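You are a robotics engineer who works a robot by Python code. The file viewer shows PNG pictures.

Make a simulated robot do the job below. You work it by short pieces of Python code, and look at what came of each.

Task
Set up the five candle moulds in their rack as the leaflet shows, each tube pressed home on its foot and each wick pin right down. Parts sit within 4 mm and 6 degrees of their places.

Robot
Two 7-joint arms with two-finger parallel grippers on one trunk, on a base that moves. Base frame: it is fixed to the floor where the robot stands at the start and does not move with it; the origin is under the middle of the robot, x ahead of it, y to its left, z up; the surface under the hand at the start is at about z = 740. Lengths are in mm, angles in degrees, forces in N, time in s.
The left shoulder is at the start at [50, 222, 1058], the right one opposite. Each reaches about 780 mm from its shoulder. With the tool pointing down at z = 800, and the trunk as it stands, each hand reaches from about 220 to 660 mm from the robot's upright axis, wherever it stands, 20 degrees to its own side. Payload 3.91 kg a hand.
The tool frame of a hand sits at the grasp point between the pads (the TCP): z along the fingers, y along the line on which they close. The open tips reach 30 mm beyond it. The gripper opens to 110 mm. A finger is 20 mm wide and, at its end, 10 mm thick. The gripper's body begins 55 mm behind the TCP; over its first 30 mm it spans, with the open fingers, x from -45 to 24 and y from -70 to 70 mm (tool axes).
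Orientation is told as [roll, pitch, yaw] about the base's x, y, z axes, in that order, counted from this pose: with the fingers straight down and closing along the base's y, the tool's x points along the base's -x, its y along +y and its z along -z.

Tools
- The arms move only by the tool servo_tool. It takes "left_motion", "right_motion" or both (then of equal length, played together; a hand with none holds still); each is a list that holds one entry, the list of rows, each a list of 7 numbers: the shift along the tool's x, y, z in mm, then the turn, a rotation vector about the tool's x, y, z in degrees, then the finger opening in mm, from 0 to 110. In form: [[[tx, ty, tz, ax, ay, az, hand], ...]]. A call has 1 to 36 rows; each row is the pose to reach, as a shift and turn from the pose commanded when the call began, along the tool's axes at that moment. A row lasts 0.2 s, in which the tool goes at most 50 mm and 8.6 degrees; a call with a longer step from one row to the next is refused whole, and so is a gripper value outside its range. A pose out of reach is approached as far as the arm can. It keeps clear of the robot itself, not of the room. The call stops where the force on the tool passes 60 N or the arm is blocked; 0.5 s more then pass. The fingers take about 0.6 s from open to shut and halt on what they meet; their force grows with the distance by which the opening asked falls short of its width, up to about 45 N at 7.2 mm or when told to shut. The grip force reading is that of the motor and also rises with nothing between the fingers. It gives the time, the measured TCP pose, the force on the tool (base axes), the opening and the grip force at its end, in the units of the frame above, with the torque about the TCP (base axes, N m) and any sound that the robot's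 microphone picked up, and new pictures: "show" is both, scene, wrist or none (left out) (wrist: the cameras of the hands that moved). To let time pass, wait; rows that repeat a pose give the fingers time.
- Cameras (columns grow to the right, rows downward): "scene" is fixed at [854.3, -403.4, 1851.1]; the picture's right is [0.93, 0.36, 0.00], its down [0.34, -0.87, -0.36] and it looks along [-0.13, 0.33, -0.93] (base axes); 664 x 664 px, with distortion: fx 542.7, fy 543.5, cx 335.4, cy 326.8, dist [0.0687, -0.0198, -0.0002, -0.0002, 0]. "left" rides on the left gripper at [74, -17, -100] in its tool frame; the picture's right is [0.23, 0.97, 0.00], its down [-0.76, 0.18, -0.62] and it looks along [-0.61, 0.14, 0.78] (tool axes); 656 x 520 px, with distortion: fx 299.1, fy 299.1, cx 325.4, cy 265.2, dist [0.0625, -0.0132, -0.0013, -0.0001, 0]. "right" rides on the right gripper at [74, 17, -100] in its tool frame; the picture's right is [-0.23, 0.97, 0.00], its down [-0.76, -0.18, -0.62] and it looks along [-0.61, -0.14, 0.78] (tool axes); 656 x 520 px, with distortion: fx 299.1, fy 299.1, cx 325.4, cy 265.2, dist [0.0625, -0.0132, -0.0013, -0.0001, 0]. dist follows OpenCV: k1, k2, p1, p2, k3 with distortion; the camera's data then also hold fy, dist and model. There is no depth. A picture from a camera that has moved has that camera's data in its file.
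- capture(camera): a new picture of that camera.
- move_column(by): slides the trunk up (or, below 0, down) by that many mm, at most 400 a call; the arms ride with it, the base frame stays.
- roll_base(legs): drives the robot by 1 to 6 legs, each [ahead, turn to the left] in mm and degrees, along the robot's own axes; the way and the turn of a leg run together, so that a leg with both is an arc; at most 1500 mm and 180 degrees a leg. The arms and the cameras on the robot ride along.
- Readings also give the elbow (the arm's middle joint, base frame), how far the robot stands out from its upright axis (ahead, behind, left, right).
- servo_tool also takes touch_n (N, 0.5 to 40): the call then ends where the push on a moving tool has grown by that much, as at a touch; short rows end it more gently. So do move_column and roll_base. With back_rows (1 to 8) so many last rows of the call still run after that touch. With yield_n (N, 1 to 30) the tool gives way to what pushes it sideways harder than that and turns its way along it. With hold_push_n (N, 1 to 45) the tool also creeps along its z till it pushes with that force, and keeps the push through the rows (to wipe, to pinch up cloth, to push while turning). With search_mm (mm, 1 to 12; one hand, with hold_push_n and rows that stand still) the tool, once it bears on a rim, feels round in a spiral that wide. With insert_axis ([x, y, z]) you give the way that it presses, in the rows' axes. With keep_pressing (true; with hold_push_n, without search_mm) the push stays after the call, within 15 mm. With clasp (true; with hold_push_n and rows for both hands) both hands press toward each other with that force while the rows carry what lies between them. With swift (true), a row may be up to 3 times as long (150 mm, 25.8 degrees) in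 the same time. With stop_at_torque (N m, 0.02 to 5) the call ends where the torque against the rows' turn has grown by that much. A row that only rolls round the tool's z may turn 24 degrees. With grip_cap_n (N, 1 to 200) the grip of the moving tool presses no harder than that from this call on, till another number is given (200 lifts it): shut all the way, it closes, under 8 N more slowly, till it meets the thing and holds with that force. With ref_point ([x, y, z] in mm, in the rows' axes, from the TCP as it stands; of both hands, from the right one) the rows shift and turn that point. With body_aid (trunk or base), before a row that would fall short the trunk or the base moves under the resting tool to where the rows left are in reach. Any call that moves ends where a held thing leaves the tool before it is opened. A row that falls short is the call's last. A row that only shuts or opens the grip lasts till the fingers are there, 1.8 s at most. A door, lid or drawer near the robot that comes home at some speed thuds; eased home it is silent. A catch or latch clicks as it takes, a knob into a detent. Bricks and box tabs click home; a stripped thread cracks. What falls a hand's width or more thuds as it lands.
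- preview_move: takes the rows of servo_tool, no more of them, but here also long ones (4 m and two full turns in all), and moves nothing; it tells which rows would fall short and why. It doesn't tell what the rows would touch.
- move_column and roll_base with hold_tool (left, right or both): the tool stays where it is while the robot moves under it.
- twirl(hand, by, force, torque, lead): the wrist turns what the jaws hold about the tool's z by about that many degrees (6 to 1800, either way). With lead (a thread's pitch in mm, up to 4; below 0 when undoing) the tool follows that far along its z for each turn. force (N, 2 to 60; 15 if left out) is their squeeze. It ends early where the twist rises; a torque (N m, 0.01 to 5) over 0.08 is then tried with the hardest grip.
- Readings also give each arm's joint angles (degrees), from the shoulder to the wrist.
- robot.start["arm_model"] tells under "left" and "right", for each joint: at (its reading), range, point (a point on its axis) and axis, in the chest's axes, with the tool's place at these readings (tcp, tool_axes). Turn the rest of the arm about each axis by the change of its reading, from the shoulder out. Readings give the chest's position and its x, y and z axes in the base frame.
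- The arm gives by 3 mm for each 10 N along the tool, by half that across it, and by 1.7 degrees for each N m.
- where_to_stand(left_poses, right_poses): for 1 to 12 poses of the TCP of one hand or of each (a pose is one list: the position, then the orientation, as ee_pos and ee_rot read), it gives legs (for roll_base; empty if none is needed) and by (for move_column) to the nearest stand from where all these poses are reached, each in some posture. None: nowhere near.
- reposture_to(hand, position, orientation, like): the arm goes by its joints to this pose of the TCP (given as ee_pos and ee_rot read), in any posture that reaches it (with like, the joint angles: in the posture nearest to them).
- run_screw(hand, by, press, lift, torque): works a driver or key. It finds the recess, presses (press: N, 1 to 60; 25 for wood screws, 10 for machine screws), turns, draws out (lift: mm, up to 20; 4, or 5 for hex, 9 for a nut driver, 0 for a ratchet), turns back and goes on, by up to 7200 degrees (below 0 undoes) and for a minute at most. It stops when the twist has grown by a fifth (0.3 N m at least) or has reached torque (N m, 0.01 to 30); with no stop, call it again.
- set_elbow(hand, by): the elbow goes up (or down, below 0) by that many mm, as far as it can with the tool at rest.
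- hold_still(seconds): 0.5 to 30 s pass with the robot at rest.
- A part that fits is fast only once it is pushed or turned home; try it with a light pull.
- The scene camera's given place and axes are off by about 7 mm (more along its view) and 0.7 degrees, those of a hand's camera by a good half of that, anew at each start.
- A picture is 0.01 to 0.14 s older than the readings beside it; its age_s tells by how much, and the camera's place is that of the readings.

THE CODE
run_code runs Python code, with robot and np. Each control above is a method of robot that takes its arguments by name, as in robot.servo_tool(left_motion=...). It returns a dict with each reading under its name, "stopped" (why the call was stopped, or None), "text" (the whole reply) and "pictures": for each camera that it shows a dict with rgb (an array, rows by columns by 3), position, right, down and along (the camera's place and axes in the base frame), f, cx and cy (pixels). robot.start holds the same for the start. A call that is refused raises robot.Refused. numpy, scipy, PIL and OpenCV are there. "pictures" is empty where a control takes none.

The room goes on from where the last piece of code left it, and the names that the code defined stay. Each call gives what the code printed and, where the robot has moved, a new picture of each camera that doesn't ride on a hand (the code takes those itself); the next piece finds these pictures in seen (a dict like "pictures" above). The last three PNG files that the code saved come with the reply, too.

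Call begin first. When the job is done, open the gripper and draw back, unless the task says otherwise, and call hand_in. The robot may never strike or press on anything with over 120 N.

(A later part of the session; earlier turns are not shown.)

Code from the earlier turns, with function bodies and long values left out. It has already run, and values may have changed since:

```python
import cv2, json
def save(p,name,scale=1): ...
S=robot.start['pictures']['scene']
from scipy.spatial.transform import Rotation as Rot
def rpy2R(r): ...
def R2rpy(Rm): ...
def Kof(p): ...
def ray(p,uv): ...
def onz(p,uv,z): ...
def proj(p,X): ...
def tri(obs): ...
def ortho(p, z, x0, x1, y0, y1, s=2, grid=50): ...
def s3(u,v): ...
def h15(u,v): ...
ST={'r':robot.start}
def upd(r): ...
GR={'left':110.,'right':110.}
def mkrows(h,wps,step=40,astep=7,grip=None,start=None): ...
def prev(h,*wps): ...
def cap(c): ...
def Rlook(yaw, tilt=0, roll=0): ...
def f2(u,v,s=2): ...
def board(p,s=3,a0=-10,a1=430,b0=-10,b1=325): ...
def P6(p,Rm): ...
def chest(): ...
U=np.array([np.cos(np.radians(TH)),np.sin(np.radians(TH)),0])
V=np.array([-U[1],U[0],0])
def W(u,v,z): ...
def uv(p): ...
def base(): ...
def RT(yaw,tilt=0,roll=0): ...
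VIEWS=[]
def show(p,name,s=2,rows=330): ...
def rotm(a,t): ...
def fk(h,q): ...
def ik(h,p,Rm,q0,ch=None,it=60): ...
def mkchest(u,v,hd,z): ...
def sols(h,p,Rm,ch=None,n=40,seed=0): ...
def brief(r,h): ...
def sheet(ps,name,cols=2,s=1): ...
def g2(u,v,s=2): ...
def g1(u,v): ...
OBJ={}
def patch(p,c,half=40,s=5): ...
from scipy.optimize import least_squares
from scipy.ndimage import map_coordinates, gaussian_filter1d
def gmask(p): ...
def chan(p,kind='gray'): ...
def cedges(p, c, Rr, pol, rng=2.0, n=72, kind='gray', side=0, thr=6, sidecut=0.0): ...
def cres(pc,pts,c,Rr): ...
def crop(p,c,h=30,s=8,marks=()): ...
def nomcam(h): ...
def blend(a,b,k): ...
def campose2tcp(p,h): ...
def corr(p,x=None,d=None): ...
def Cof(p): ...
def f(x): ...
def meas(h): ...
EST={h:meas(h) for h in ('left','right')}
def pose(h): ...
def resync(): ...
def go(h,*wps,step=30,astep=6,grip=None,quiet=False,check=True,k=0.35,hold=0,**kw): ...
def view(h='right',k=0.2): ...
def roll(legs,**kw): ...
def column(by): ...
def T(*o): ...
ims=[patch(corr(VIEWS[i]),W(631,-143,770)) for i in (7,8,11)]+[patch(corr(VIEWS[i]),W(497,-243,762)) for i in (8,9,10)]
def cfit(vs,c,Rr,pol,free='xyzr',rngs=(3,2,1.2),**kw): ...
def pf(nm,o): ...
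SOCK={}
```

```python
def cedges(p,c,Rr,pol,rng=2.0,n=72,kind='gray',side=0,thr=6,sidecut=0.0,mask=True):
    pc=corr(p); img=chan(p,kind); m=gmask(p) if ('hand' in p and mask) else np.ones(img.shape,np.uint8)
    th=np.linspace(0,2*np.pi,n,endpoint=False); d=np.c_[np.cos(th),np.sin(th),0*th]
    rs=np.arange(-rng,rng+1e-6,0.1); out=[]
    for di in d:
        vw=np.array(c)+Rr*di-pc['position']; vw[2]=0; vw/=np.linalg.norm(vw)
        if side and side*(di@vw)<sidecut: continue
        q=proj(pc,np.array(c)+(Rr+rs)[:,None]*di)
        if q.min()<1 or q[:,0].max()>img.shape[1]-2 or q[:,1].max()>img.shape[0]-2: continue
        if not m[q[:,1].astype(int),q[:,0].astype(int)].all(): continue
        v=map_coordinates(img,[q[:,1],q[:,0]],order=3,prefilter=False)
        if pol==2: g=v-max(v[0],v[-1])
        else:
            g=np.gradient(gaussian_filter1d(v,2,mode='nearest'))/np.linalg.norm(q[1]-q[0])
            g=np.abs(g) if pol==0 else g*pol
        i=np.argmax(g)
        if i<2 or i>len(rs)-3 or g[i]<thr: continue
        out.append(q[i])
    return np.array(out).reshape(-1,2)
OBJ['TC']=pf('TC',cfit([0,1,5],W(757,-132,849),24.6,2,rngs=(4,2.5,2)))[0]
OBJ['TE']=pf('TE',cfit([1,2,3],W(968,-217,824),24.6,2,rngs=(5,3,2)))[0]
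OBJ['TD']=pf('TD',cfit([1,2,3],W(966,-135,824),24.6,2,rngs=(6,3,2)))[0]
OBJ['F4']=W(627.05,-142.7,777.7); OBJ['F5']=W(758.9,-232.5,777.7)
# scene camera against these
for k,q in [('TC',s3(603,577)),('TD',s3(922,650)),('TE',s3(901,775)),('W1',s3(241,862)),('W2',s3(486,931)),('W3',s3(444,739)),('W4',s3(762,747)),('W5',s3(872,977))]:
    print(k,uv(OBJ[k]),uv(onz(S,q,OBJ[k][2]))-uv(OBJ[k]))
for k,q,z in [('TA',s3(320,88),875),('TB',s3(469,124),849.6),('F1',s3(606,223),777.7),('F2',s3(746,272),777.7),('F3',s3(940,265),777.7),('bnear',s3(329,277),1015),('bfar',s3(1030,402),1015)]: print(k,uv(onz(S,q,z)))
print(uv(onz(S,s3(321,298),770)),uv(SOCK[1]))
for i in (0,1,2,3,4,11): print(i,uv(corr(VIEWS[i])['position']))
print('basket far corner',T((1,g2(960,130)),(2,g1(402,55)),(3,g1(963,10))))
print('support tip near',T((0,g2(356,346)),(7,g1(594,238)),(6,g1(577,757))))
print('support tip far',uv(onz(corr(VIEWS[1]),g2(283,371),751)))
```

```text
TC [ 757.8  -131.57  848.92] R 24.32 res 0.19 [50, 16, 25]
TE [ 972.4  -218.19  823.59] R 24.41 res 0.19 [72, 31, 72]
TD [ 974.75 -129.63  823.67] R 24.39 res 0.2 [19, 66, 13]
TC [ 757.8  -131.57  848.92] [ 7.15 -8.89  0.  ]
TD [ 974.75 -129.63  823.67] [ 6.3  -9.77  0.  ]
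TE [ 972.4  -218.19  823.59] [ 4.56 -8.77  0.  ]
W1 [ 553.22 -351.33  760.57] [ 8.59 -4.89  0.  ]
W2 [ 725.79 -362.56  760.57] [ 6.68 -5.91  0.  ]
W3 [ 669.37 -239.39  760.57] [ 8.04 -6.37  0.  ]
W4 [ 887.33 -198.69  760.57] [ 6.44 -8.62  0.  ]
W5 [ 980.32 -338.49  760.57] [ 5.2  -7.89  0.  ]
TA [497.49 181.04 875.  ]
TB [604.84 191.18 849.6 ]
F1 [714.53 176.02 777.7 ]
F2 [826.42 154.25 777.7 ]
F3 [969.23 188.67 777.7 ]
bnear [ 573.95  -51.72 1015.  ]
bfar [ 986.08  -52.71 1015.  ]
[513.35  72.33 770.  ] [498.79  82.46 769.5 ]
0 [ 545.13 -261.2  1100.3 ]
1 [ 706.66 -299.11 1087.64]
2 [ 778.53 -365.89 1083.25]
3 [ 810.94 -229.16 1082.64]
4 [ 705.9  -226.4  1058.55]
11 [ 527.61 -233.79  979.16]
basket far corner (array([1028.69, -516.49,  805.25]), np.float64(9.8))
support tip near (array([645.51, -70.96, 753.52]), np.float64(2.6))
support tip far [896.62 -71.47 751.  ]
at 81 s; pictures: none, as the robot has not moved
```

```python
p=VIEWS[0]; pc=corr(p)
def intool(p,q,axis,val):
    pc=corr(p); o=p['R'].T@(pc['position']-p['tcp']); d=p['R'].T@ray(pc,q)[0]; return o+d*(val-o[axis])/d[axis]
save(VIEWS[0]['rgb'][::-1,::-1],'a.png',2)
print('body corner',intool(p,g2(170,83),0,24),intool(p,g2(120,107),0,15),intool(p,g2(52,47),0,15))
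print('finger outer',intool(p,g2(305,257),0,10),intool(p,g2(335,260),0,10),intool(p,g2(390,310),0,10),intool(p,g2(130,108),0,10))
print('basket rim corner',T((1,g2(945,128)),(2,g1(400,52))),T((2,g1(400,52)),(3,g1(967,8))))
for z in (820,850,880): print(z,[uv(onz(corr(VIEWS[i]),q,z))[:2] for i,q in [(0,g2(1200,270)),(1,g2(1180,440)),(2,g1(470,220)),(3,g1(1200,110)),(4,g1(250,365))]],uv(onz(S,(320,520),z))[:2]-[7,-8],uv(onz(S,(104,645),z))[:2]-[7,-8])
for z in (870,900,930): print('bench',z,uv(onz(S,(535,300),z))[:2]-[7,-8],uv(onz(S,(515,596),z))[:2]-[7,-8],uv(onz(corr(VIEWS[1]),g2(600,20),z))[:2],uv(onz(corr(VIEWS[3]),g1(690,80),z))[:2])
print('bin',uv(onz(S,(533,655),300)),uv(onz(S,(580,625),300)))
```

```text
body corner [ 24.    53.07 -56.53] [ 15.    65.99 -46.38] [ 15.    66.12 -55.75]
finger outer [10.   67.3   0.16] [10.   63.52  3.24] [10.   62.05 27.75] [ 10.    69.34 -41.48]
basket rim corner (array([1137.3 , -575.98,  692.33]), np.float64(1.7)) (array([1008.62, -497.11,  840.23]), np.float64(3.0))
820 [array([ 709.51, -502.51]), array([ 804.17, -500.96]), array([ 831.31, -484.31]), array([ 725.39, -494.43]), array([ 742.32, -475.22])] [ 735.78 -510.91] [ 431.56 -761.79]
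850 [array([ 691.91, -476.68]), array([ 793.24, -478.33]), array([ 825.3 , -470.81]), array([ 735.16, -464.13]), array([ 737.74, -443.92])] [ 736.72 -511.53] [ 441.35 -755.11]
880 [array([ 674.32, -450.85]), array([ 782.31, -455.71]), array([ 819.28, -457.32]), array([ 744.93, -433.83]), array([ 733.16, -412.63])] [ 737.66 -512.15] [ 451.14 -748.44]
bench 870 [1064.33  -31.49] [1066.5  -558.03] [1074.73 -265.23] [1145.71 -244.82]
bench 900 [1055.27  -46.81] [1057.37 -557.24] [1023.99 -269.9 ] [1098.48 -242.61]
bench 930 [1046.21  -62.12] [1048.25 -556.46] [ 973.26 -274.57] [1051.25 -240.4 ]
bin [1297.75 -698.68  300.  ] [1406.55 -610.23  300.  ]
at 81 s; pictures: a.png
```

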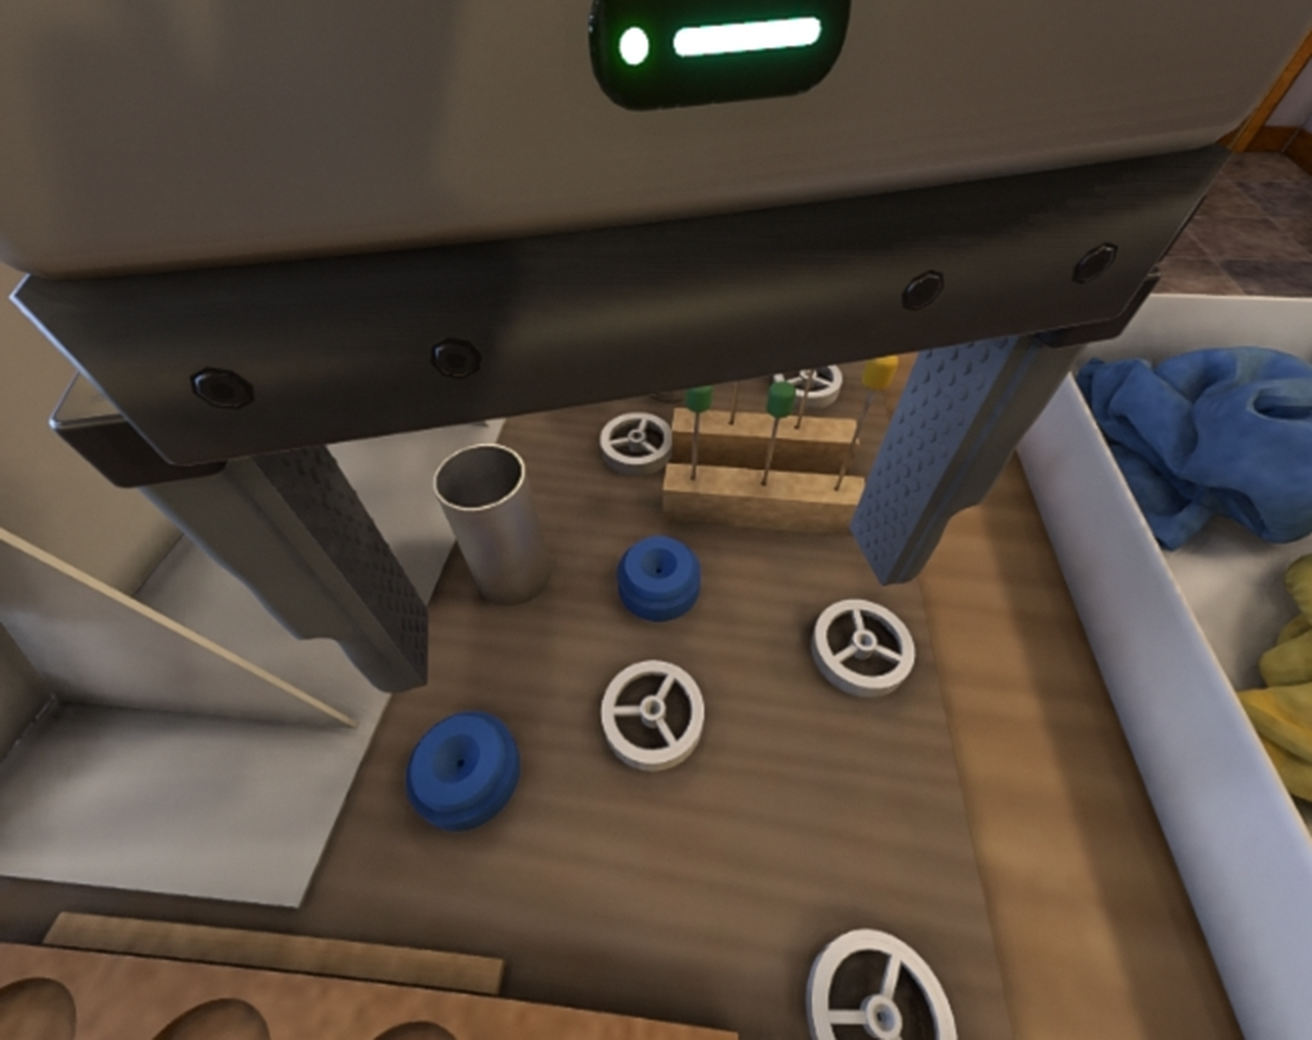

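```python
def cyl(c,r,z0,z1,dz=4):
    th=np.linspace(0,2*np.pi,max(8,int(r*1.5)),endpoint=False); zs=np.r_[np.arange(z0,z1,dz),z1]
    return np.array([[c[0]+r*np.cos(t),c[1]+r*np.sin(t),z] for z in zs for t in th])
def seg(a,b,d=4):
    a=np.array(a,float);b=np.array(b,float); n=int(np.linalg.norm(b-a)/d)+2; return a+(b-a)*np.linspace(0,1,n)[:,None]
def quad(a,b,c,d,s=10): 
    n=int(max(np.linalg.norm(d-a),np.linalg.norm(c-b))/s)+2
    return np.vstack([seg(a+(d-a)*t,b+(c-b)*t,s) for t in np.linspace(0,1,n)])
OB={}
OB['board']=np.vstack([quad(W(560,114,751),W(985,114,751),W(985,-45,1018),W(560,-45,1018)),seg(W(560,114,751),W(560,-45,1018)),seg(W(560,-45,1018),W(985,-45,1018))]+[quad(W(u,-72,751),W(u,100,751),W(u,-10,955),W(u,-10,955)) for u in (646,897)])
OB['basket']=np.vstack([quad(W(420,-500,745),W(1020,-500,745),W(1020,-500,825),W(420,-500,825)),quad(W(420,-510,825),W(1020,-510,825),W(1020,-790,825),W(420,-790,825),25)])
OB['bench']=quad(W(1050,-560,900),W(1050,500,900),W(1050,500,800),W(1050,-560,800),15)
OB['shirt']=quad(W(430,330,790),W(720,330,790),W(720,560,790),W(430,560,790),25)
OB['blk1']=np.vstack([quad(W(815,-228,z),W(843,-228,z),W(843,-371,z),W(815,-371,z),5) for z in (770,783)])
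OB['blk2']=np.vstack([quad(W(876,-228,z),W(904,-228,z),W(904,-371,z),W(876,-371,z),5) for z in (770,783)])
OB['rack']=quad(W(447,128,770),W(538,128,770),W(539,-291,770),W(448,-291,770),6)
OBJ.update(TA=W(484,192,875),TB=W(593,202,849.3),F1=W(704,187,777.7),F2=W(817,165,777.7),F3=W(961,199,777.7),
  Pr=W(893,-326.1,908),Py2=W(892,-275.6,882.4),Py1=W(832.9,-351,882),Pg2=W(831.4,-299.7,857.5),Pg1=W(831,-250,857.5))
def setob(k):
    c=OBJ[k]
    if k[0]=='T': OB[k]=cyl(c,25.4,750,c[2])
    if k[0]=='F': OB[k]=np.vstack([cyl(c,27.6,c[2]-29,c[2]-10),cyl(c,24,c[2]-10,c[2])])
    if k[0]=='W': OB[k]=cyl(c,29.3,c[2]-12,c[2])
    if k[0]=='P': OB[k]=np.vstack([cyl(c,8.5,c[2]-10,c[2]+10),cyl(c,2.5,783,c[2])])
for k in OBJ: setob(k)
def sbox(P,lo,hi):
    q=np.maximum(np.array(lo)-P,P-np.array(hi)); return np.linalg.norm(np.maximum(q,0),axis=1)+np.minimum(q.max(1),0)
def scap(P,a,b,r):
    a=np.array(a,float); d=np.array(b)-a; t=np.clip((P-a)@d/max(d@d,1e-9),0,1); return np.linalg.norm(P-a-t[:,None]*d,axis=1)-r
def clear(h,p,Rm,w,pts=None,skip=(),top=3):
    s=1 if h=='right' else -1; out=[]
    for k,P in OB.items():
        if k in skip: continue
        Q=(P-p)@Rm; A=Q.copy(); A[:,1]=np.abs(A[:,1]); parts={}
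        if np.linalg.norm(Q,axis=1).min()<330:
            parts['tip']=sbox(A,[-10,w/2,2],[10,w/2+10,30]); parts['finger']=sbox(A,[-13,w/2,-56],[13,w/2+15,2])
            parts['body']=sbox(Q,[-28,-57,-122],[26,57,-55]); parts['bump']=sbox(Q,[-46,-20,-115],[0,20,-55])
            parts['cam']=np.minimum(scap(Q,[78,18*s,-105],[82,19*s,-110],23),scap(Q,[78,18*s,-110],[20,0,-125],12))
            parts['wrist']=np.minimum(scap(Q,[0,0,-125],[0,0,-150],42),scap(Q,[0,0,-190],[0,0,-190],58))
        if pts is not None:
            parts['fore']=scap(P,pts[5],pts[3],45); parts['elbow']=scap(P,pts[3],pts[3],72); parts['upper']=scap(P,pts[1],pts[3],55)
        for n,d in parts.items(): out.append((float(d.min()),k,n))
    out.sort(); return out[:top] if top else out
def armpts(h):
    cp,cR=chest(); return cp+fk(h,ST['r'][h+'_joint angles'])[2]@cR.T
def pathclear(h,*wps,w=None,skip=(),top=4,arm=True,ch=None,q0=None,start=None):
    rows=mkrows(h,wps,15,6,start=start); p0,Ra=pose(h) if start is None else start; q=np.array(ST['r'][h+'_joint angles'] if q0 is None else q0); best={}; okall=True
    for i,rw in enumerate(rows):
        p=p0+Ra@np.array(rw[:3]); Rm=Ra@Rot.from_rotvec(rw[3:6],degrees=True).as_matrix(); pts=None
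        if arm: q,ok,pts=ik(h,p,Rm,q,ch); okall&=ok
        for d,k,n in clear(h,p,Rm,GR[h] if w is None else w,pts,skip,top=0):
            if d<best.get((k,n),(1e9,))[0]: best[(k,n)]=(d,i+1)
    o=sorted([(round(v[0]),k[0],k[1],'%d/%d'%(v[1],len(rows))) for k,v in best.items()])[:top]
    print('clear',o,'' if okall else 'IKFAIL',('elb',np.round(uv(pts[3]))) if arm else ''); return o
def now(h='right',skip=()): print('now',[(round(d),k,n) for d,k,n in clear(h,*pose(h),ST['r'][h+'_width'],armpts(h),skip,top=4)])
def mv(h,*wps,skip=(),minc=6,**kw):
    w=max(GR[h],kw.get('grip') or 0,ST['r'][h+'_width']) if kw.get('grip') is None else max(kw['grip'],ST['r'][h+'_width'] if kw.pop('both',False) else 0)
    o=pathclear(h,*wps,w=w,skip=skip)
    if o and o[0][0]<minc: raise RuntimeError('clearance')
    return go(h,*wps,**kw)
def tipat(c,Rm): return np.array(c)-30*Rm[:,2]   # TCP that puts the middle of the finger tips at c
now()
Rg=RT(0,8)
c=OBJ['F4'].copy(); c[2]=760.5
r=mv('right',(tipat(c,Rg)+[0,0,45],Rg),grip=75)
p=view(); o=pf('F4',cfit([p],OBJ['F4'],11.8,1,free='xy',thr=1)); pf('F4',cfit([p],OBJ['F4'],21.57,-1,free='xy',kind='b',thr=1,side=-1)); show(p,'a.png')
```

```text
now [(76, 'F4', 'tip'), (82, 'rack', 'tip'), (89, 'W3', 'tip'), (102, 'F4', 'finger')]
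clear [(30, 'F4', 'tip', '6/6'), (40, 'board', 'tip', '6/6'), (40, 'board', 'wrist', '6/6'), (43, 'board', 'finger', '6/6')]  ('elb', array([ 632., -398., 1153.]))
right t 82.5 uvz [ 623.44 -142.67  835.7 ] rot [-0.4, -7.9, 9.4] F [0.3 0.5 1.3] T [0.02, -0.01, 0.0] w 75.0 gf 0.1 elb [ 631. -398. 1152.] q [  96.   89. -124.  109. -108.   66.  -74.] stop: None
F4 [ 627.38 -141.85  777.7 ] R 11.8 res 0.17 [72]
F4 [ 623.33 -139.6   777.7 ] R 21.57 res 0.65 [31]
at 83 s; pictures: scene, a.png
```

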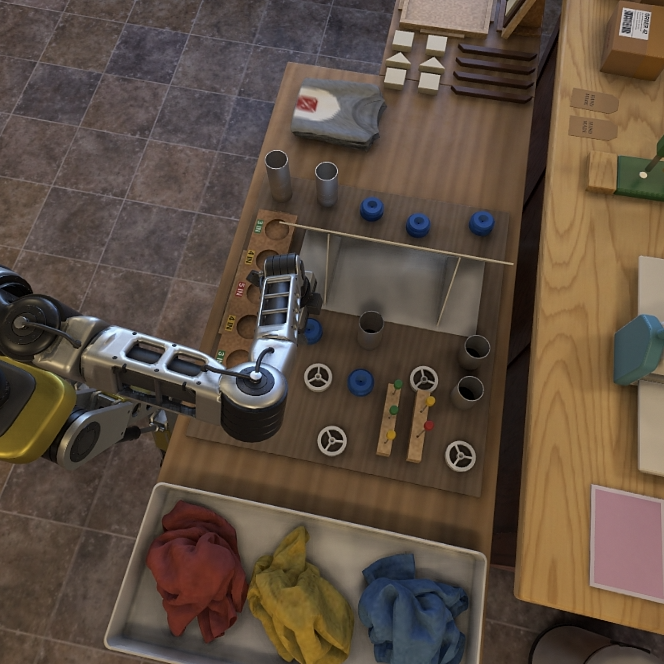

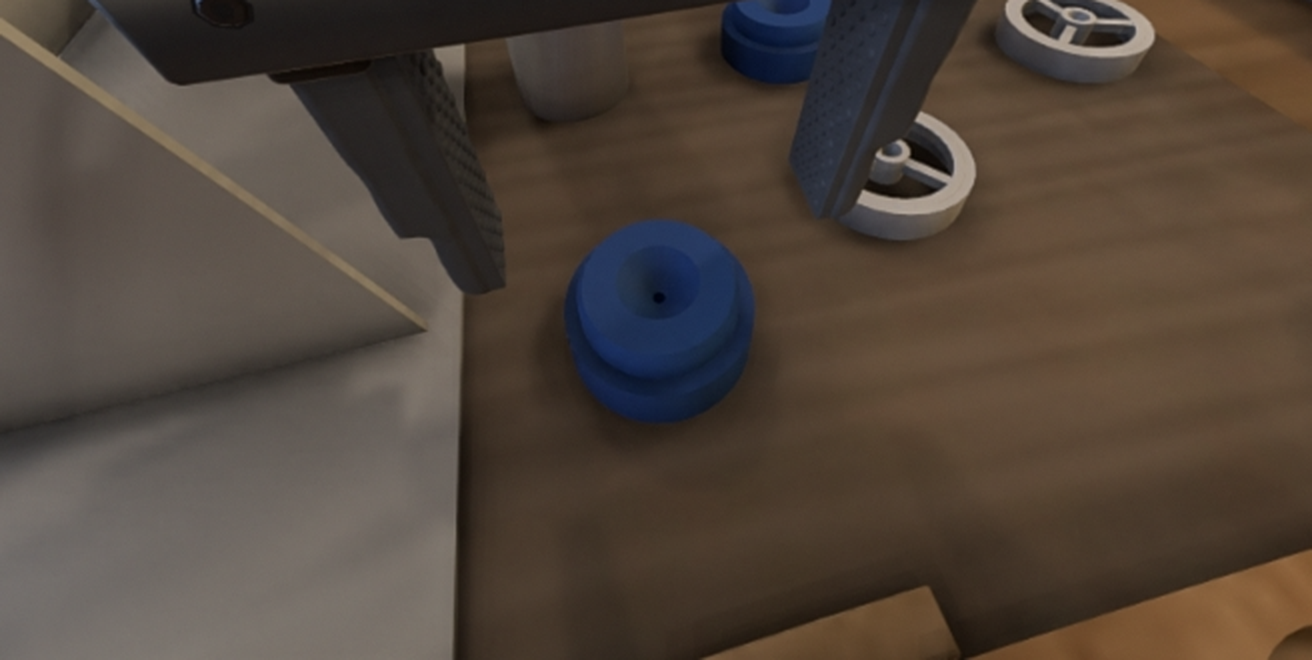

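```python
def grip(h,w,n=4,**kw):
    GR[h]=float(w); r=upd(robot.servo_tool(**{h+'_motion':[[[0,0,0,0,0,0,float(w)]]*n]},**kw)); 
    EST[h]=blend(EST[h],meas(h),0.25) if not r['stopped'] else meas(h)
    brief(r,h); return r
c=o[0].copy(); c[2]=760
r=mv('right',(tipat(c,Rg),Rg),skip=('F4',),step=12,touch_n=8)
r=grip('right',0,grip_cap_n=25)
pg=pose('right')
r=go('right',(pg[0]+[0,0,50],Rg),step=15)
p=view(); ctop=OBJ['F4']+(p['tcp']-pg[0]); o=pf('in hand',cfit([p],ctop,11.8,1,free='xy',thr=1)); print(uv(ctop)); show(p,'a.png')
HOLD=p['R'].T@(o[0]-p['tcp']); print(HOLD)
```

```text
clear [(26, 'board', 'tip', '4/4'), (30, 'W3', 'tip', '4/4'), (30, 'board', 'finger', '4/4'), (39, 'W3', 'finger', '4/4')]  ('elb', array([ 634., -371., 1150.]))
right t 84.8 uvz [ 624.08 -141.86  790.1 ] rot [-0.3, -7.9, 9.5] F [-0.5  0.4 -1. ] T [0.01, 0.0, 0.01] w 75.0 gf 0.1 elb [ 634. -369. 1150.] q [  90.   84. -127.  104. -110.   57.  -71.] stop: None
right t 86.8 uvz [ 623.9  -142.34  790.  ] rot [0.1, -8.0, 9.5] F [-0.4  1.1 -0.2] T [-0.01, -0.05, -0.01] w 55.1 gf 21.5 elb [ 632. -372. 1150.] q [  90.   84. -127.  104. -110.   56.  -71.] stop: None
right t 87.9 uvz [ 624.15 -142.08  839.6 ] rot [0.1, -8.0, 9.5] F [ 0.6 -0.3 -0.9] T [-0.01, 0.03, 0.05] w 55.1 gf 21.9 elb [ 631. -400. 1151.] q [  94.   90. -121.  110. -108.   67.  -75.] stop: None
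in hand [ 627.23 -142.08  827.58] R 11.8 res 0.3 [57]
[ 627.17 -143.1   827.58]
[-1.78  0.29 12.55]
at 88 s; pictures: scene, a.png
```

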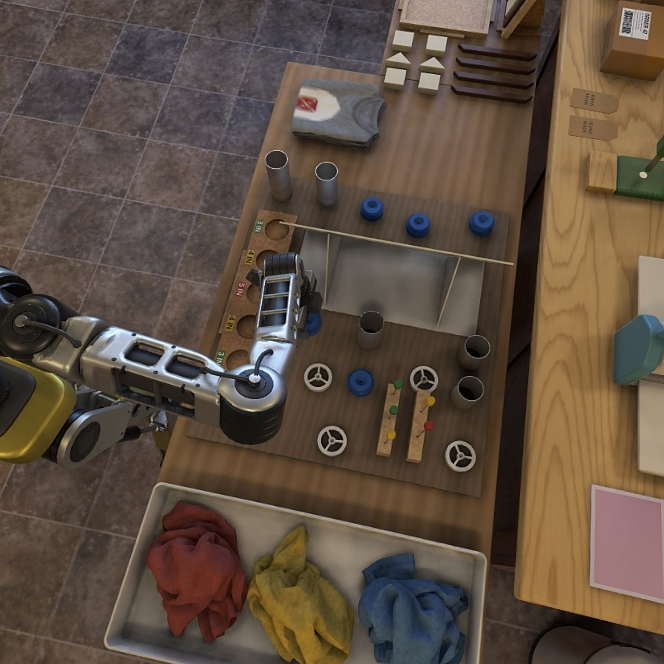

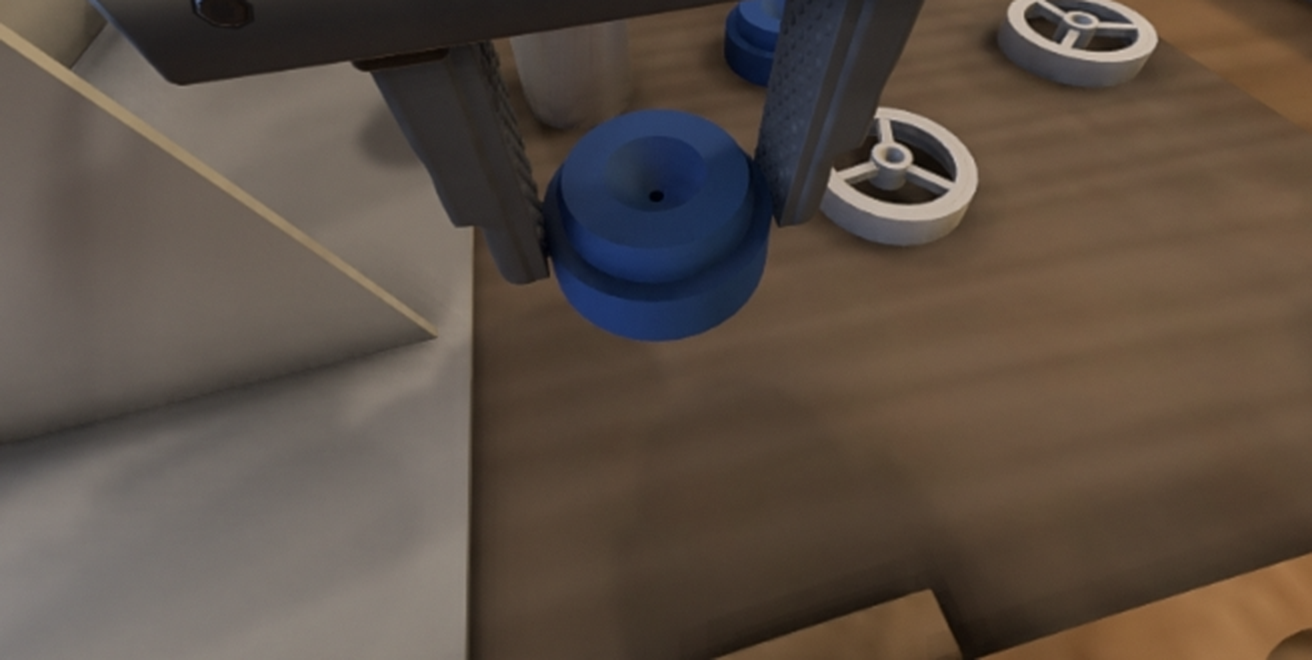

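```python
del OB['F4']
def heldat(c,Rm): return np.array(c)-Rm@HOLD
for i in range(1,6): SOCK[i]=np.r_[SOCK[i][:2],770.]
SOCK[1]=W(498.9,81.8,770)
def sockfit(p,ids=(1,2,3,4,5),excl=None,z=770,Rr=28.45):
    pc=corr(p); d=np.zeros(2)
    for rg in (3,1.5,1.0):
        ob=[]
        for i in ids:
            e=cedges(p,SOCK[i]+d[0]*U+d[1]*V,Rr,1,rg,thr=2)
            if len(e):
                a=np.asarray(p['rgb']).astype(int); ok=[]
                for q in np.round(e).astype(int):
                    nb=a[max(0,q[1]-3):q[1]+4,max(0,q[0]-3):q[0]+4].reshape(-1,3); ok.append((nb[:,0]>nb[:,2]*1.25).all())
                e=e[ok]
            if len(e)>3: ob.append((i,e))
        s=least_squares(lambda d:np.concatenate([cres(pc,e,SOCK[i]+d[0]*U+d[1]*V,Rr) for i,e in ob]),d,loss='cauchy',f_scale=0.5); d=s.x
    print('socket shift',d,'res',round(np.median(np.abs(s.fun)),2),[(i,len(e)) for i,e in ob]); return d[0]*U+d[1]*V
r=mv('right',(heldat(SOCK[4]+[0,0,30+35],Rg),Rg))
p=view(); d=sockfit(p,(4,)); d=sockfit(p,(3,4,5)); show(p,'a.png')
```

```text
clear [(42, 'board', 'wrist', '1/9'), (44, 'rack', 'tip', '6/9'), (55, 'board', 'fore', '1/9'), (56, 'board', 'tip', '1/9')]  ('elb', array([ 634., -371., 1152.]))
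right t 89.3 uvz [ 498.38 -163.1   847.6 ] rot [0.1, -8.0, 9.5] F [-0.1  1.  -0.6] T [0.01, 0.02, -0.03] w 55.1 gf 21.9 elb [ 633. -370. 1149.] q [  89.   84. -120.  132. -118.   73.  -46.] stop: None
socket shift [ 1.29 -0.55] res 0.01 [(4, 37)]
socket shift [ 1.33 -0.47] res 0.29 [(3, 72), (4, 37), (5, 62)]
at 89 s; pictures: scene, a.png
```

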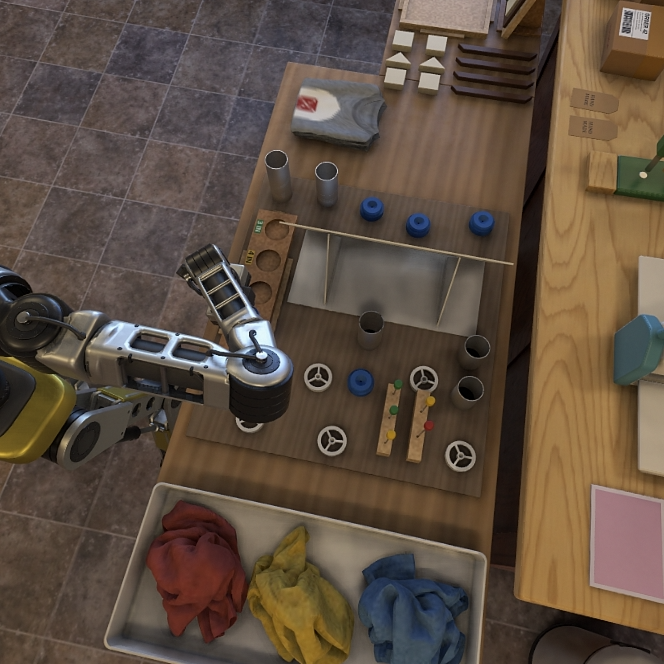

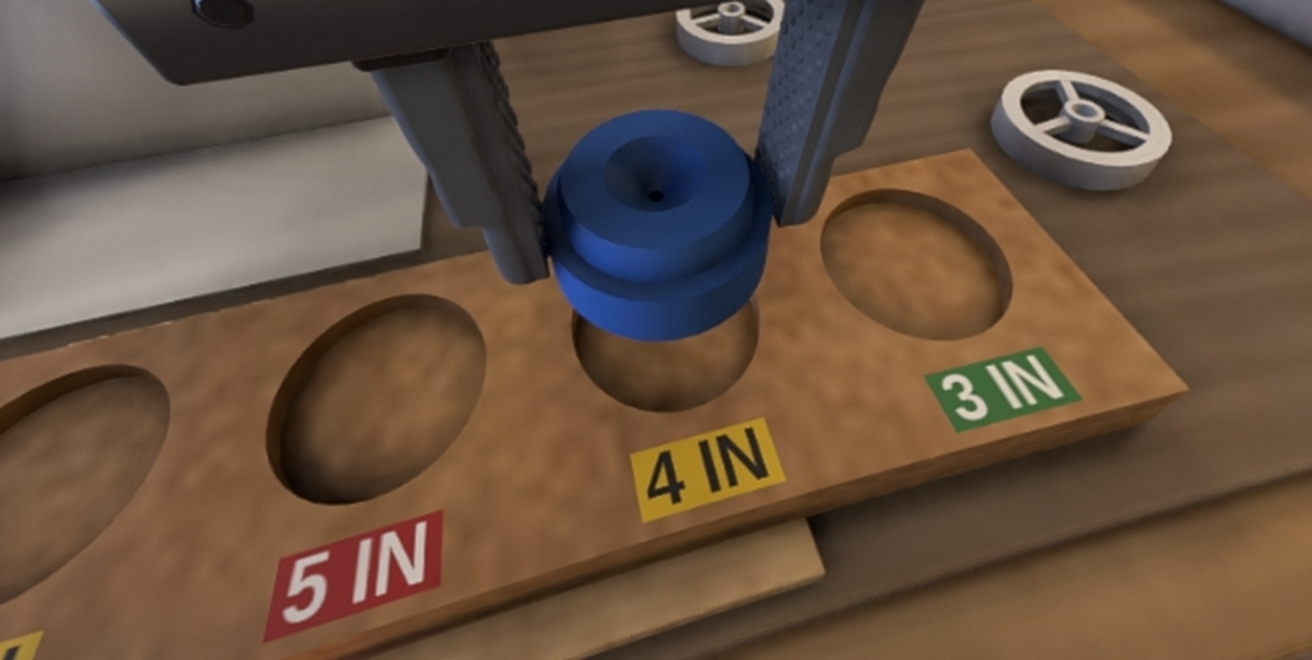

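```python
r=go('right',(heldat(SOCK[4]+d+[0,0,30+8],Rg),Rg),step=15)
p=view(); d=sockfit(p,(3,4,5))
r=go('right',(heldat(SOCK[4]+d+[0,0,30+2],Rg),Rg),step=5)
r=go('right',(heldat(SOCK[4]+d+[0,0,30-13],Rg),Rg),step=2,touch_n=4)
p=view(); print('foot top',uv(p['tcp']+p['R']@HOLD)); show(p,'a.png')
```

```text
right t 90.0 uvz [ 498.97 -163.2   818.9 ] rot [0.1, -8.0, 9.5] F [ 0.   0.7 -0.6] T [-0.02, 0.02, 0.02] w 55.1 gf 21.8 elb [ 633. -359. 1146.] q [  85.   81. -122.  129. -121.   69.  -44.] stop: None
socket shift [ 1.83 -0.47] res 0.2 [(3, 72), (4, 26), (5, 50)]
right t 90.6 uvz [ 500.75 -163.5   813.7 ] rot [0.1, -8.0, 9.5] F [-1.  -0.   0.1] T [0.01, 0.01, -0.04] w 55.1 gf 22.4 elb [ 632. -356. 1144.] q [  84.   81. -122.  128. -122.   68.  -44.] stop: None
right t 91.8 uvz [ 497.01 -163.37  812.1 ] rot [0.1, -8.0, 9.5] F [-0.1 -0.5 -0.7] T [-0.03, -0.02, 0.0] w 55.1 gf 21.6 elb [ 634. -356. 1143.] q [  84.   81. -122.  128. -122.   67.  -43.] stop: stopped in row 3 (right hand): the force on the tool changed by as much as was asked; the commanded pose now lies on the row's line, as far along as the tool got
foot top [ 500.92 -163.18  799.74]
at 92 s; pictures: scene, a.png
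```

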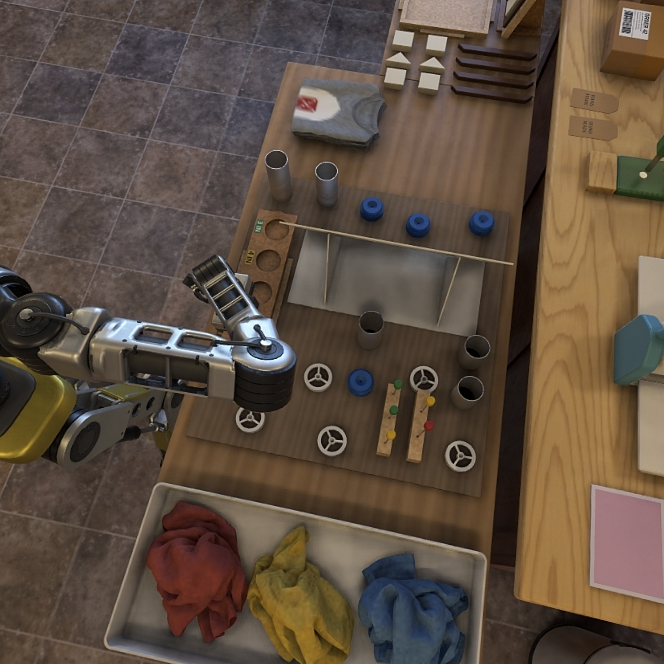

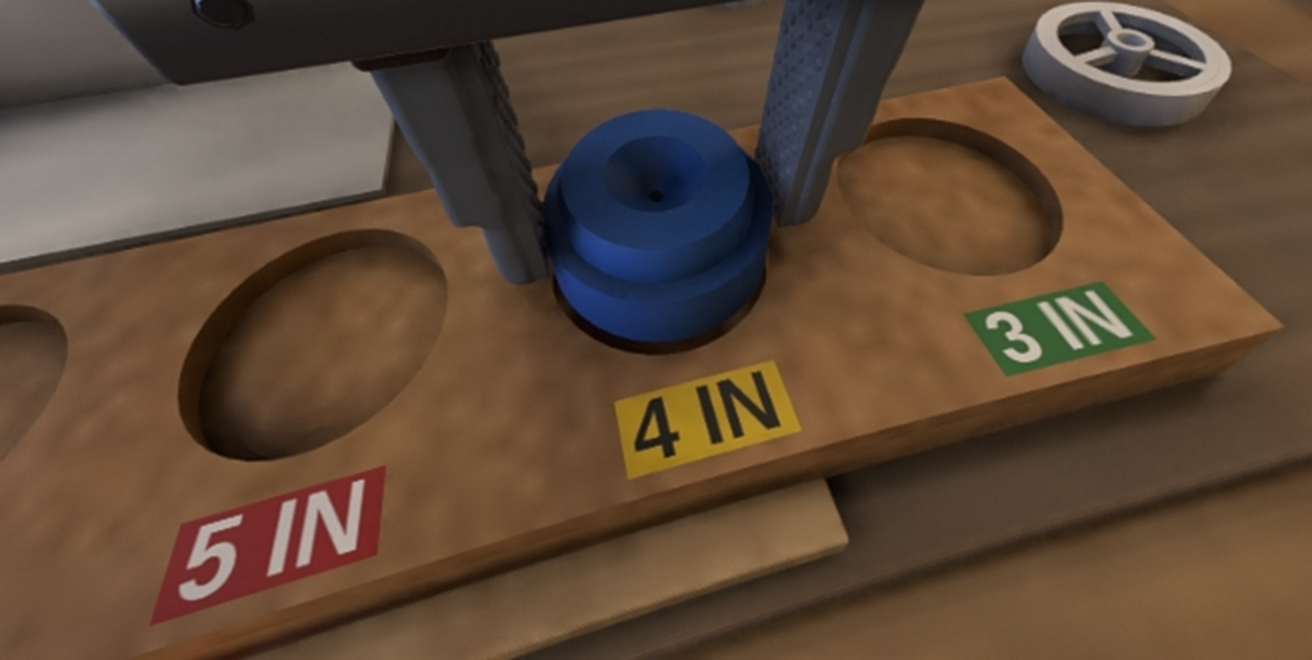

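```python
d=sockfit(p,(3,4,5)); d4=sockfit(p,(4,))
ft=p['tcp']+p['R']@HOLD; print('top',uv(ft),'socket',uv(SOCK[4]+d))
pf('bottom',cfit([p],ft-[0,0,29.7],27.5,-1,free='xy',kind='blue',thr=3,side=-1,sidecut=0.3))
pf('shoulder',cfit([p],ft-[0,0,10.2],27.5,1,free='xy',kind='b',thr=1,side=-1,sidecut=0.4))
pf('top far',cfit([p],ft,21.57,-1,free='xy',kind='blue',thr=3,side=1,sidecut=0.3,rngs=(1.5,1,1)))
pf('top near',cfit([p],ft,21.57,0,free='xy',kind='b',thr=1,side=-1,sidecut=0.3,rngs=(1.5,1,1)))
pf('funnel',cfit([p],ft,11.8,1,free='xy',thr=1)); pf('funnel',cfit([p],ft,11.8,1,free='xyr',thr=1))
def overlay(p,circles,name,c=None,h=70,s=7):
    pc=corr(p); c=proj(pc,circles[0][0])[0] if c is None else c; c=np.round(c).astype(int)
    a=crop(p,c,h,s); a=np.clip(a.astype(float)*1.5,0,255).astype(np.uint8)
    for cc,Rr,col in circles:
        th=np.linspace(0,2*np.pi,60); q=proj(pc,cc+Rr*np.c_[np.cos(th),np.sin(th),0*th])
        for m in q: cv2.circle(a,tuple(int(t) for t in np.round((m-c+h+.5)*s-.5)),1,col,-1)
    a=a[::-1,::-1]
    if name: save(a,name)
    return a
overlay(p,[(ft-[0,0,10.2],27.5,(255,0,0)),(ft,21.57,(255,0,0)),(ft,11.8,(255,0,0)),(ft-[0,0,29.7],27.5,(255,255,0)),(SOCK[4]+d,28.45,(0,255,0))],'a.png',h=80)
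print(uv(campose2tcp(p,'right')[0]),uv(meas('right')[0]),uv(p['tcp']))
```

```text
socket shift [-0.22  0.35] res 0.2 [(3, 72), (4, 19), (5, 51)]
socket shift [-0.32  0.1 ] res 0.02 [(4, 19)]
top [ 500.92 -163.18  799.74] socket [ 500.92 -162.53  770.  ]
bottom [ 502.77 -163.39  770.04] R 27.5 res 0.19 [23]
shoulder [ 503.3  -161.43  789.54] R 27.5 res 0.99 [19]
top far [ 500.41 -163.11  799.74] R 21.57 res 0.21 [32]
top near [ 501.17 -163.44  799.74] R 21.57 res 0.21 [24]
funnel [ 500.81 -163.33  799.74] R 11.8 res 0.25 [64]
funnel [ 500.81 -163.27  799.74] R 11.64 res 0.02 [64]
[ 498.99 -163.94  811.21] [ 497.01 -163.37  812.1 ] [ 497.41 -163.49  811.92]
at 92 s; pictures: a.png
```

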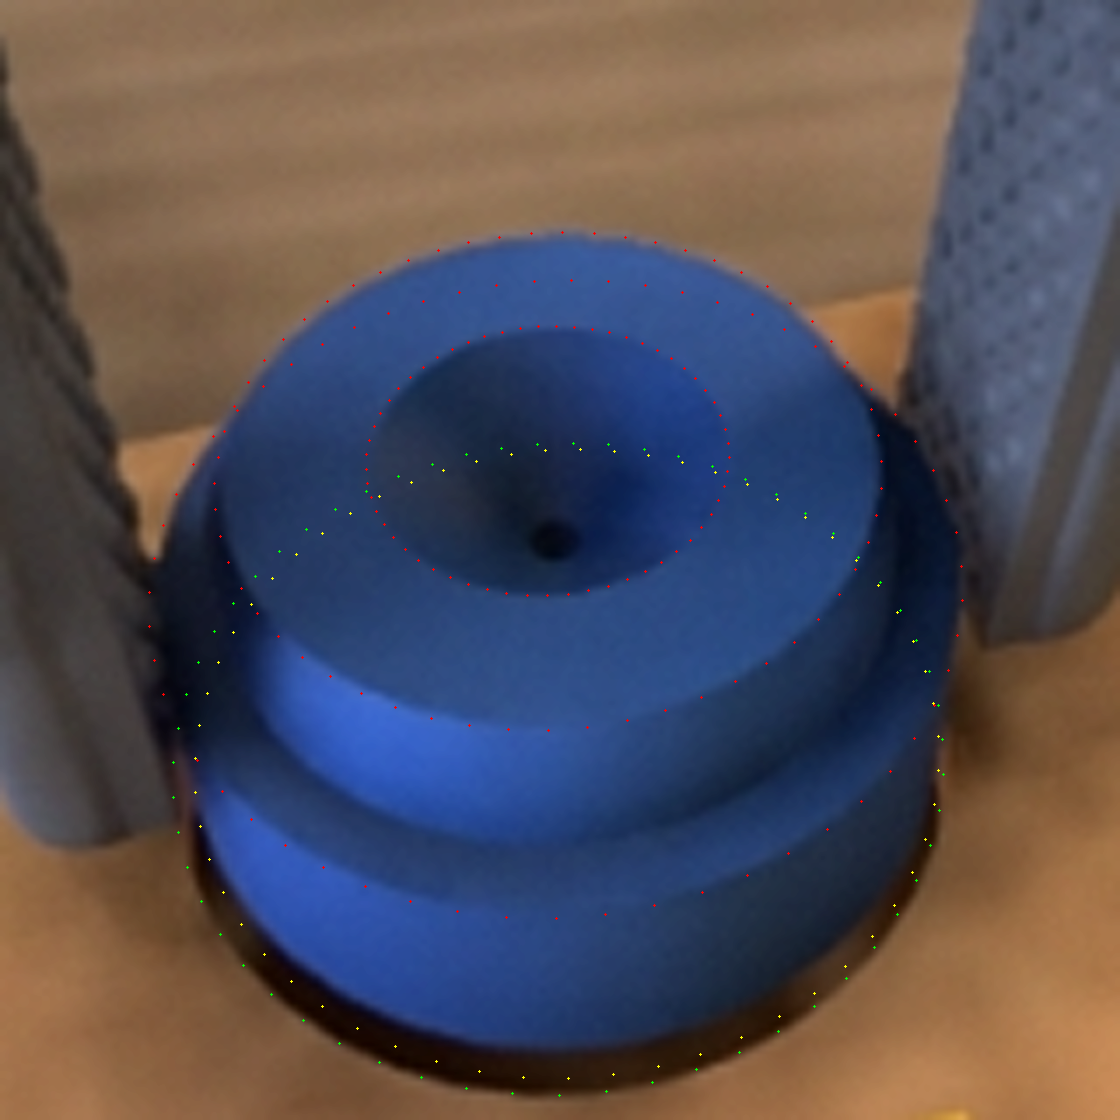

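```python
print(len(VIEWS))
ims=[]
for i in (12,13,16):
    q=VIEWS[i]; c0=OBJ['F4'] if i==12 else q['tcp']+q['R']@HOLD
    ft_=pf('funnel',cfit([q],c0,11.7,1,free='xy',thr=1))[0]
    b=cfit([q],ft_-[0,0,29.7],27.5,-1,free='xy',kind='blue',thr=3,side=-1,sidecut=0.3); print('   bottom-top',uv(b[0]-ft_))
    ims.append(overlay(q,[(ft_-[0,0,10.2],27.5,(255,0,0)),(ft_,21.57,(255,0,0)),(ft_-[0,0,29.7],27.5,(255,255,0))],None,h=70,s=5))
save(np.hstack(ims[:2]),'a.png')
```

```text
17
funnel [ 627.36 -141.85  777.7 ] R 11.7 res 0.15 [72]
   bottom-top [  1.22  -0.06 -29.7 ]
funnel [ 627.2  -142.13  827.58] R 11.7 res 0.2 [57]
   bottom-top [  2.   -0.3 -29.7]
funnel [ 500.81 -163.29  799.74] R 11.7 res 0.17 [64]
   bottom-top [  1.98  -0.08 -29.7 ]
at 92 s; pictures: a.png
```

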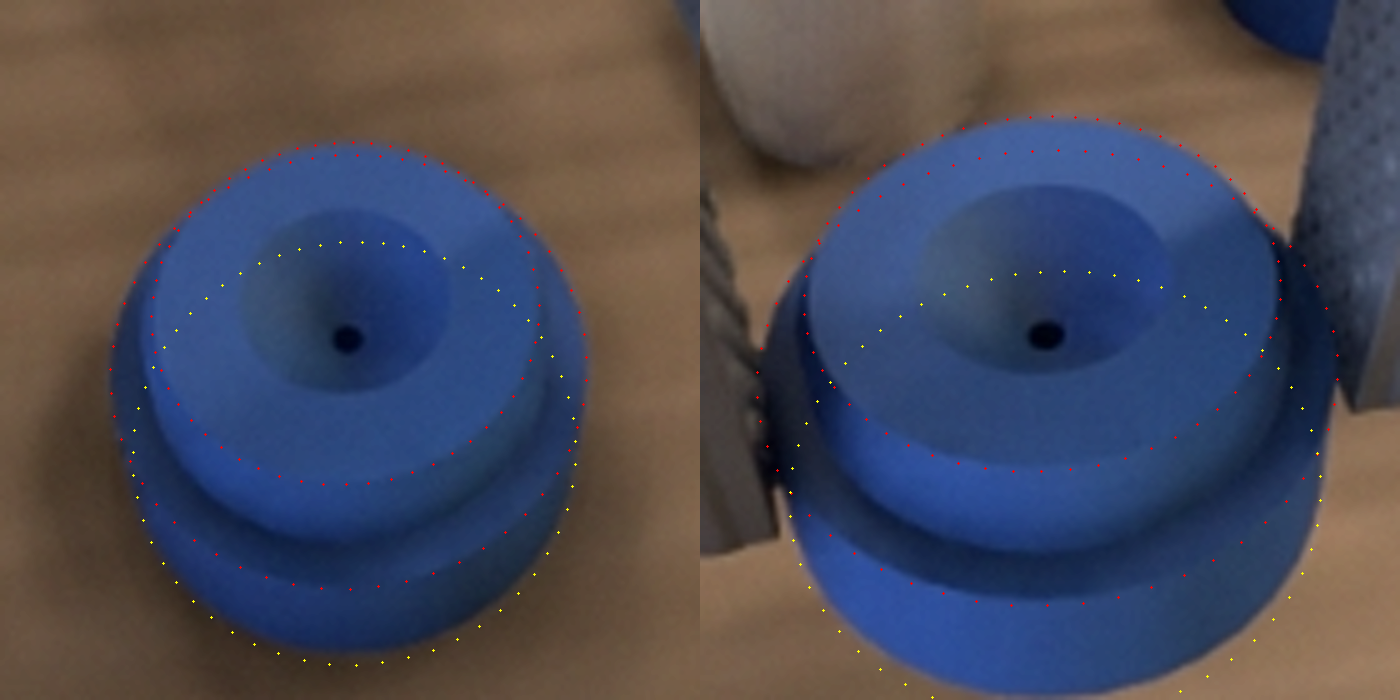

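```python
p0=pose('right')[0]
r=go('right',(p0+[0,0,2.5],Rg),(p0+[0,0,2.5]-1.3*U+0.6*V,Rg),step=3)
r=go('right',(p0+[0,0,-13]-1.3*U+0.6*V,Rg),step=2,touch_n=5)
p=view(); ft=p['tcp']+p['R']@HOLD; print('foot top',uv(ft)); d=sockfit(p,(3,5)); print(uv(SOCK[4]+d)); show(p,'a.png')
```

```text
right t 92.4 uvz [ 497.64 -163.28  813.6 ] rot [0.1, -8.0, 9.5] F [-0.2  0.5 -0.7] T [-0.01, 0.01, 0.0] w 55.1 gf 21.9 elb [ 634. -356. 1143.] q [  84.   81. -122.  128. -122.   68.  -43.] stop: None
right t 94.5 uvz [ 497.82 -162.8   802.8 ] rot [0.1, -8.0, 9.5] F [-0.5 -0.6  1.1] T [-0.01, 0.04, -0.01] w 55.1 gf 22.0 elb [ 634. -351. 1138.] q [  83.   80. -122.  127. -124.   66.  -42.] stop: stopped in row 8 (right hand): the force on the tool changed by as much as was asked; the commanded pose now lies on the row's line, as far along as the tool got
foot top [ 501.19 -162.47  790.71]
socket shift [ 0.98 -0.38] res 0.65 [(3, 63), (5, 37)]
[ 502.13 -163.27  770.  ]
at 95 s; pictures: scene, a.png
```

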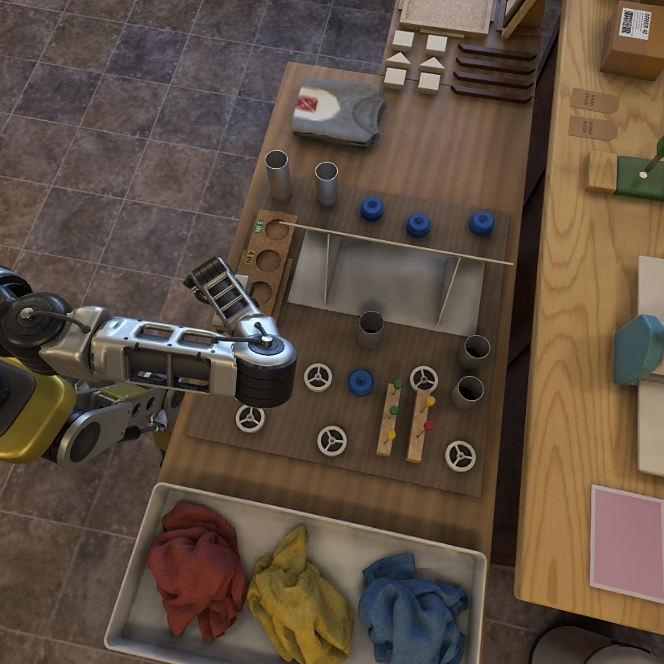

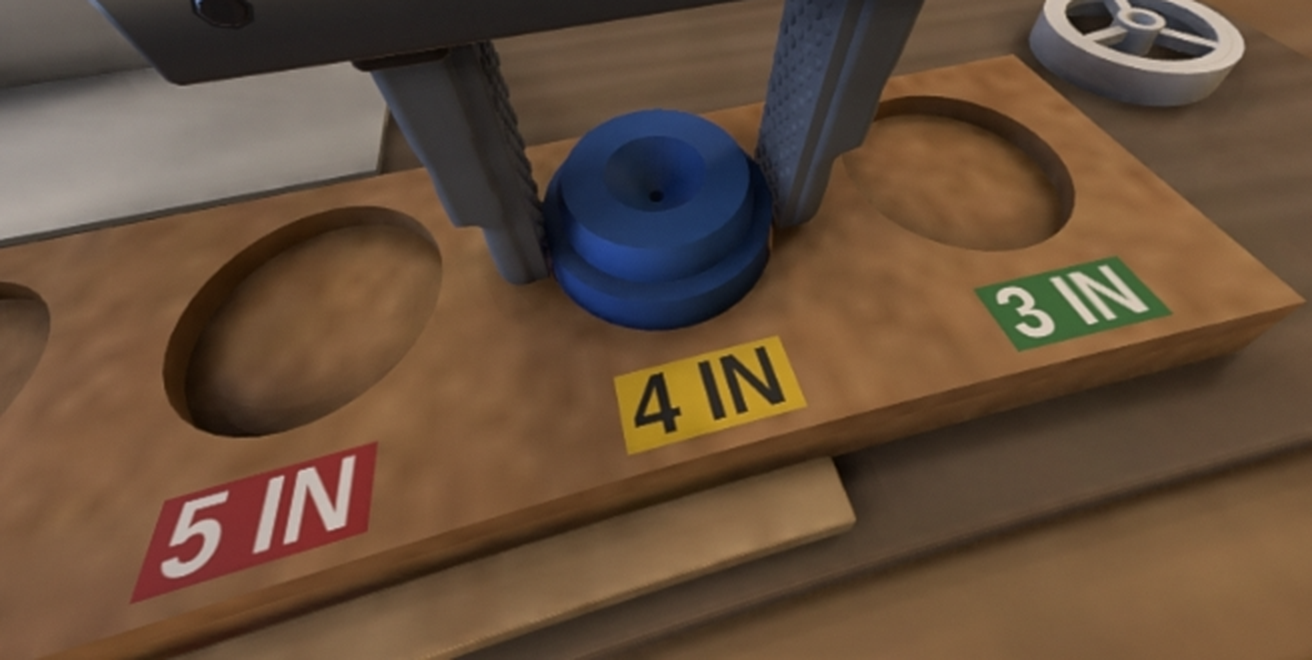

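```python
r=grip('right',72,n=3)
r=go('right',(pose('right')[0]+[0,0,55],Rg),step=20)
p=view(); o=pf('foot4',cfit([p],SOCK[4]+[0,0,20],11.7,1,free='xy',thr=1)); d=sockfit(p,(3,4,5)); print(uv(SOCK[4]+d)); show(p,'a.png'); iF4=len(VIEWS)-1
OBJ['Fs4']=SOCK[4]+[0,0,20]; setob('Fs4')
c=OBJ['F5'].copy(); c[2]=760.5
Rg=RT(0,8)
r=mv('right',(W(600,-230,860),Rg),(tipat(c,Rg)+[0,0,45],Rg),grip=75)
p=view(); o=pf('F5',cfit([p],OBJ['F5'],11.7,1,free='xy',thr=1)); show(p,'b.png')
c=o[0].copy(); c[2]=760.5
pathclear('right',(tipat(c,Rg),Rg),skip=('F5',))
```

```text
right t 95.5 uvz [ 497.76 -162.59  802.8 ] rot [-0.4, -8.0, 9.6] F [ 0.2 -0.1  0.6] T [-0.01, 0.02, -0.01] w 71.8 gf 0.2 elb [ 631. -349. 1140.] q [  83.   79. -122.  127. -123.   67.  -42.] stop: None
right t 96.5 uvz [ 495.78 -164.69  858.2 ] rot [-0.2, -8.2, 9.9] F [-0.1 -0.2 -0.2] T [0.0, -0.01, -0.01] w 71.8 gf 0.1 elb [ 630. -378. 1152.] q [  88.   85. -116.  133. -116.   76.  -47.] stop: None
foot4 [ 502.68 -162.71  790.  ] R 11.7 res 0.09 [46]
socket shift [1.46 0.19] res 0.51 [(3, 72), (5, 63)]
[ 502.61 -162.69  770.  ]
clear [(23, 'TC', 'finger', '19/20'), (28, 'TC', 'tip', '19/20'), (30, 'F5', 'tip', '20/20'), (37, 'Fs4', 'tip', '2/20')]  ('elb', array([ 617., -466., 1153.]))
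right t 99.1 uvz [ 755.13 -229.95  837.2 ] rot [-0.2, -7.9, 10.0] F [ 0.6 -0.3 -0.4] T [-0.03, 0.02, 0.0] w 74.9 gf 0.0 elb [ 617. -463. 1154.] q [  87.  102. -114.   91.  -99.   61. -108.] stop: None
F5 [ 757.6  -233.09  777.7 ] R 11.7 res 0.17 [72]
clear [(19, 'TC', 'body', '4/4'), (22, 'TC', 'finger', '1/4'), (27, 'TC', 'tip', '1/4'), (31, 'Pg1', 'bump', '3/4')]  ('elb', array([ 624., -440., 1152.]))
at 99 s; pictures: scene, a.png, b.png
```

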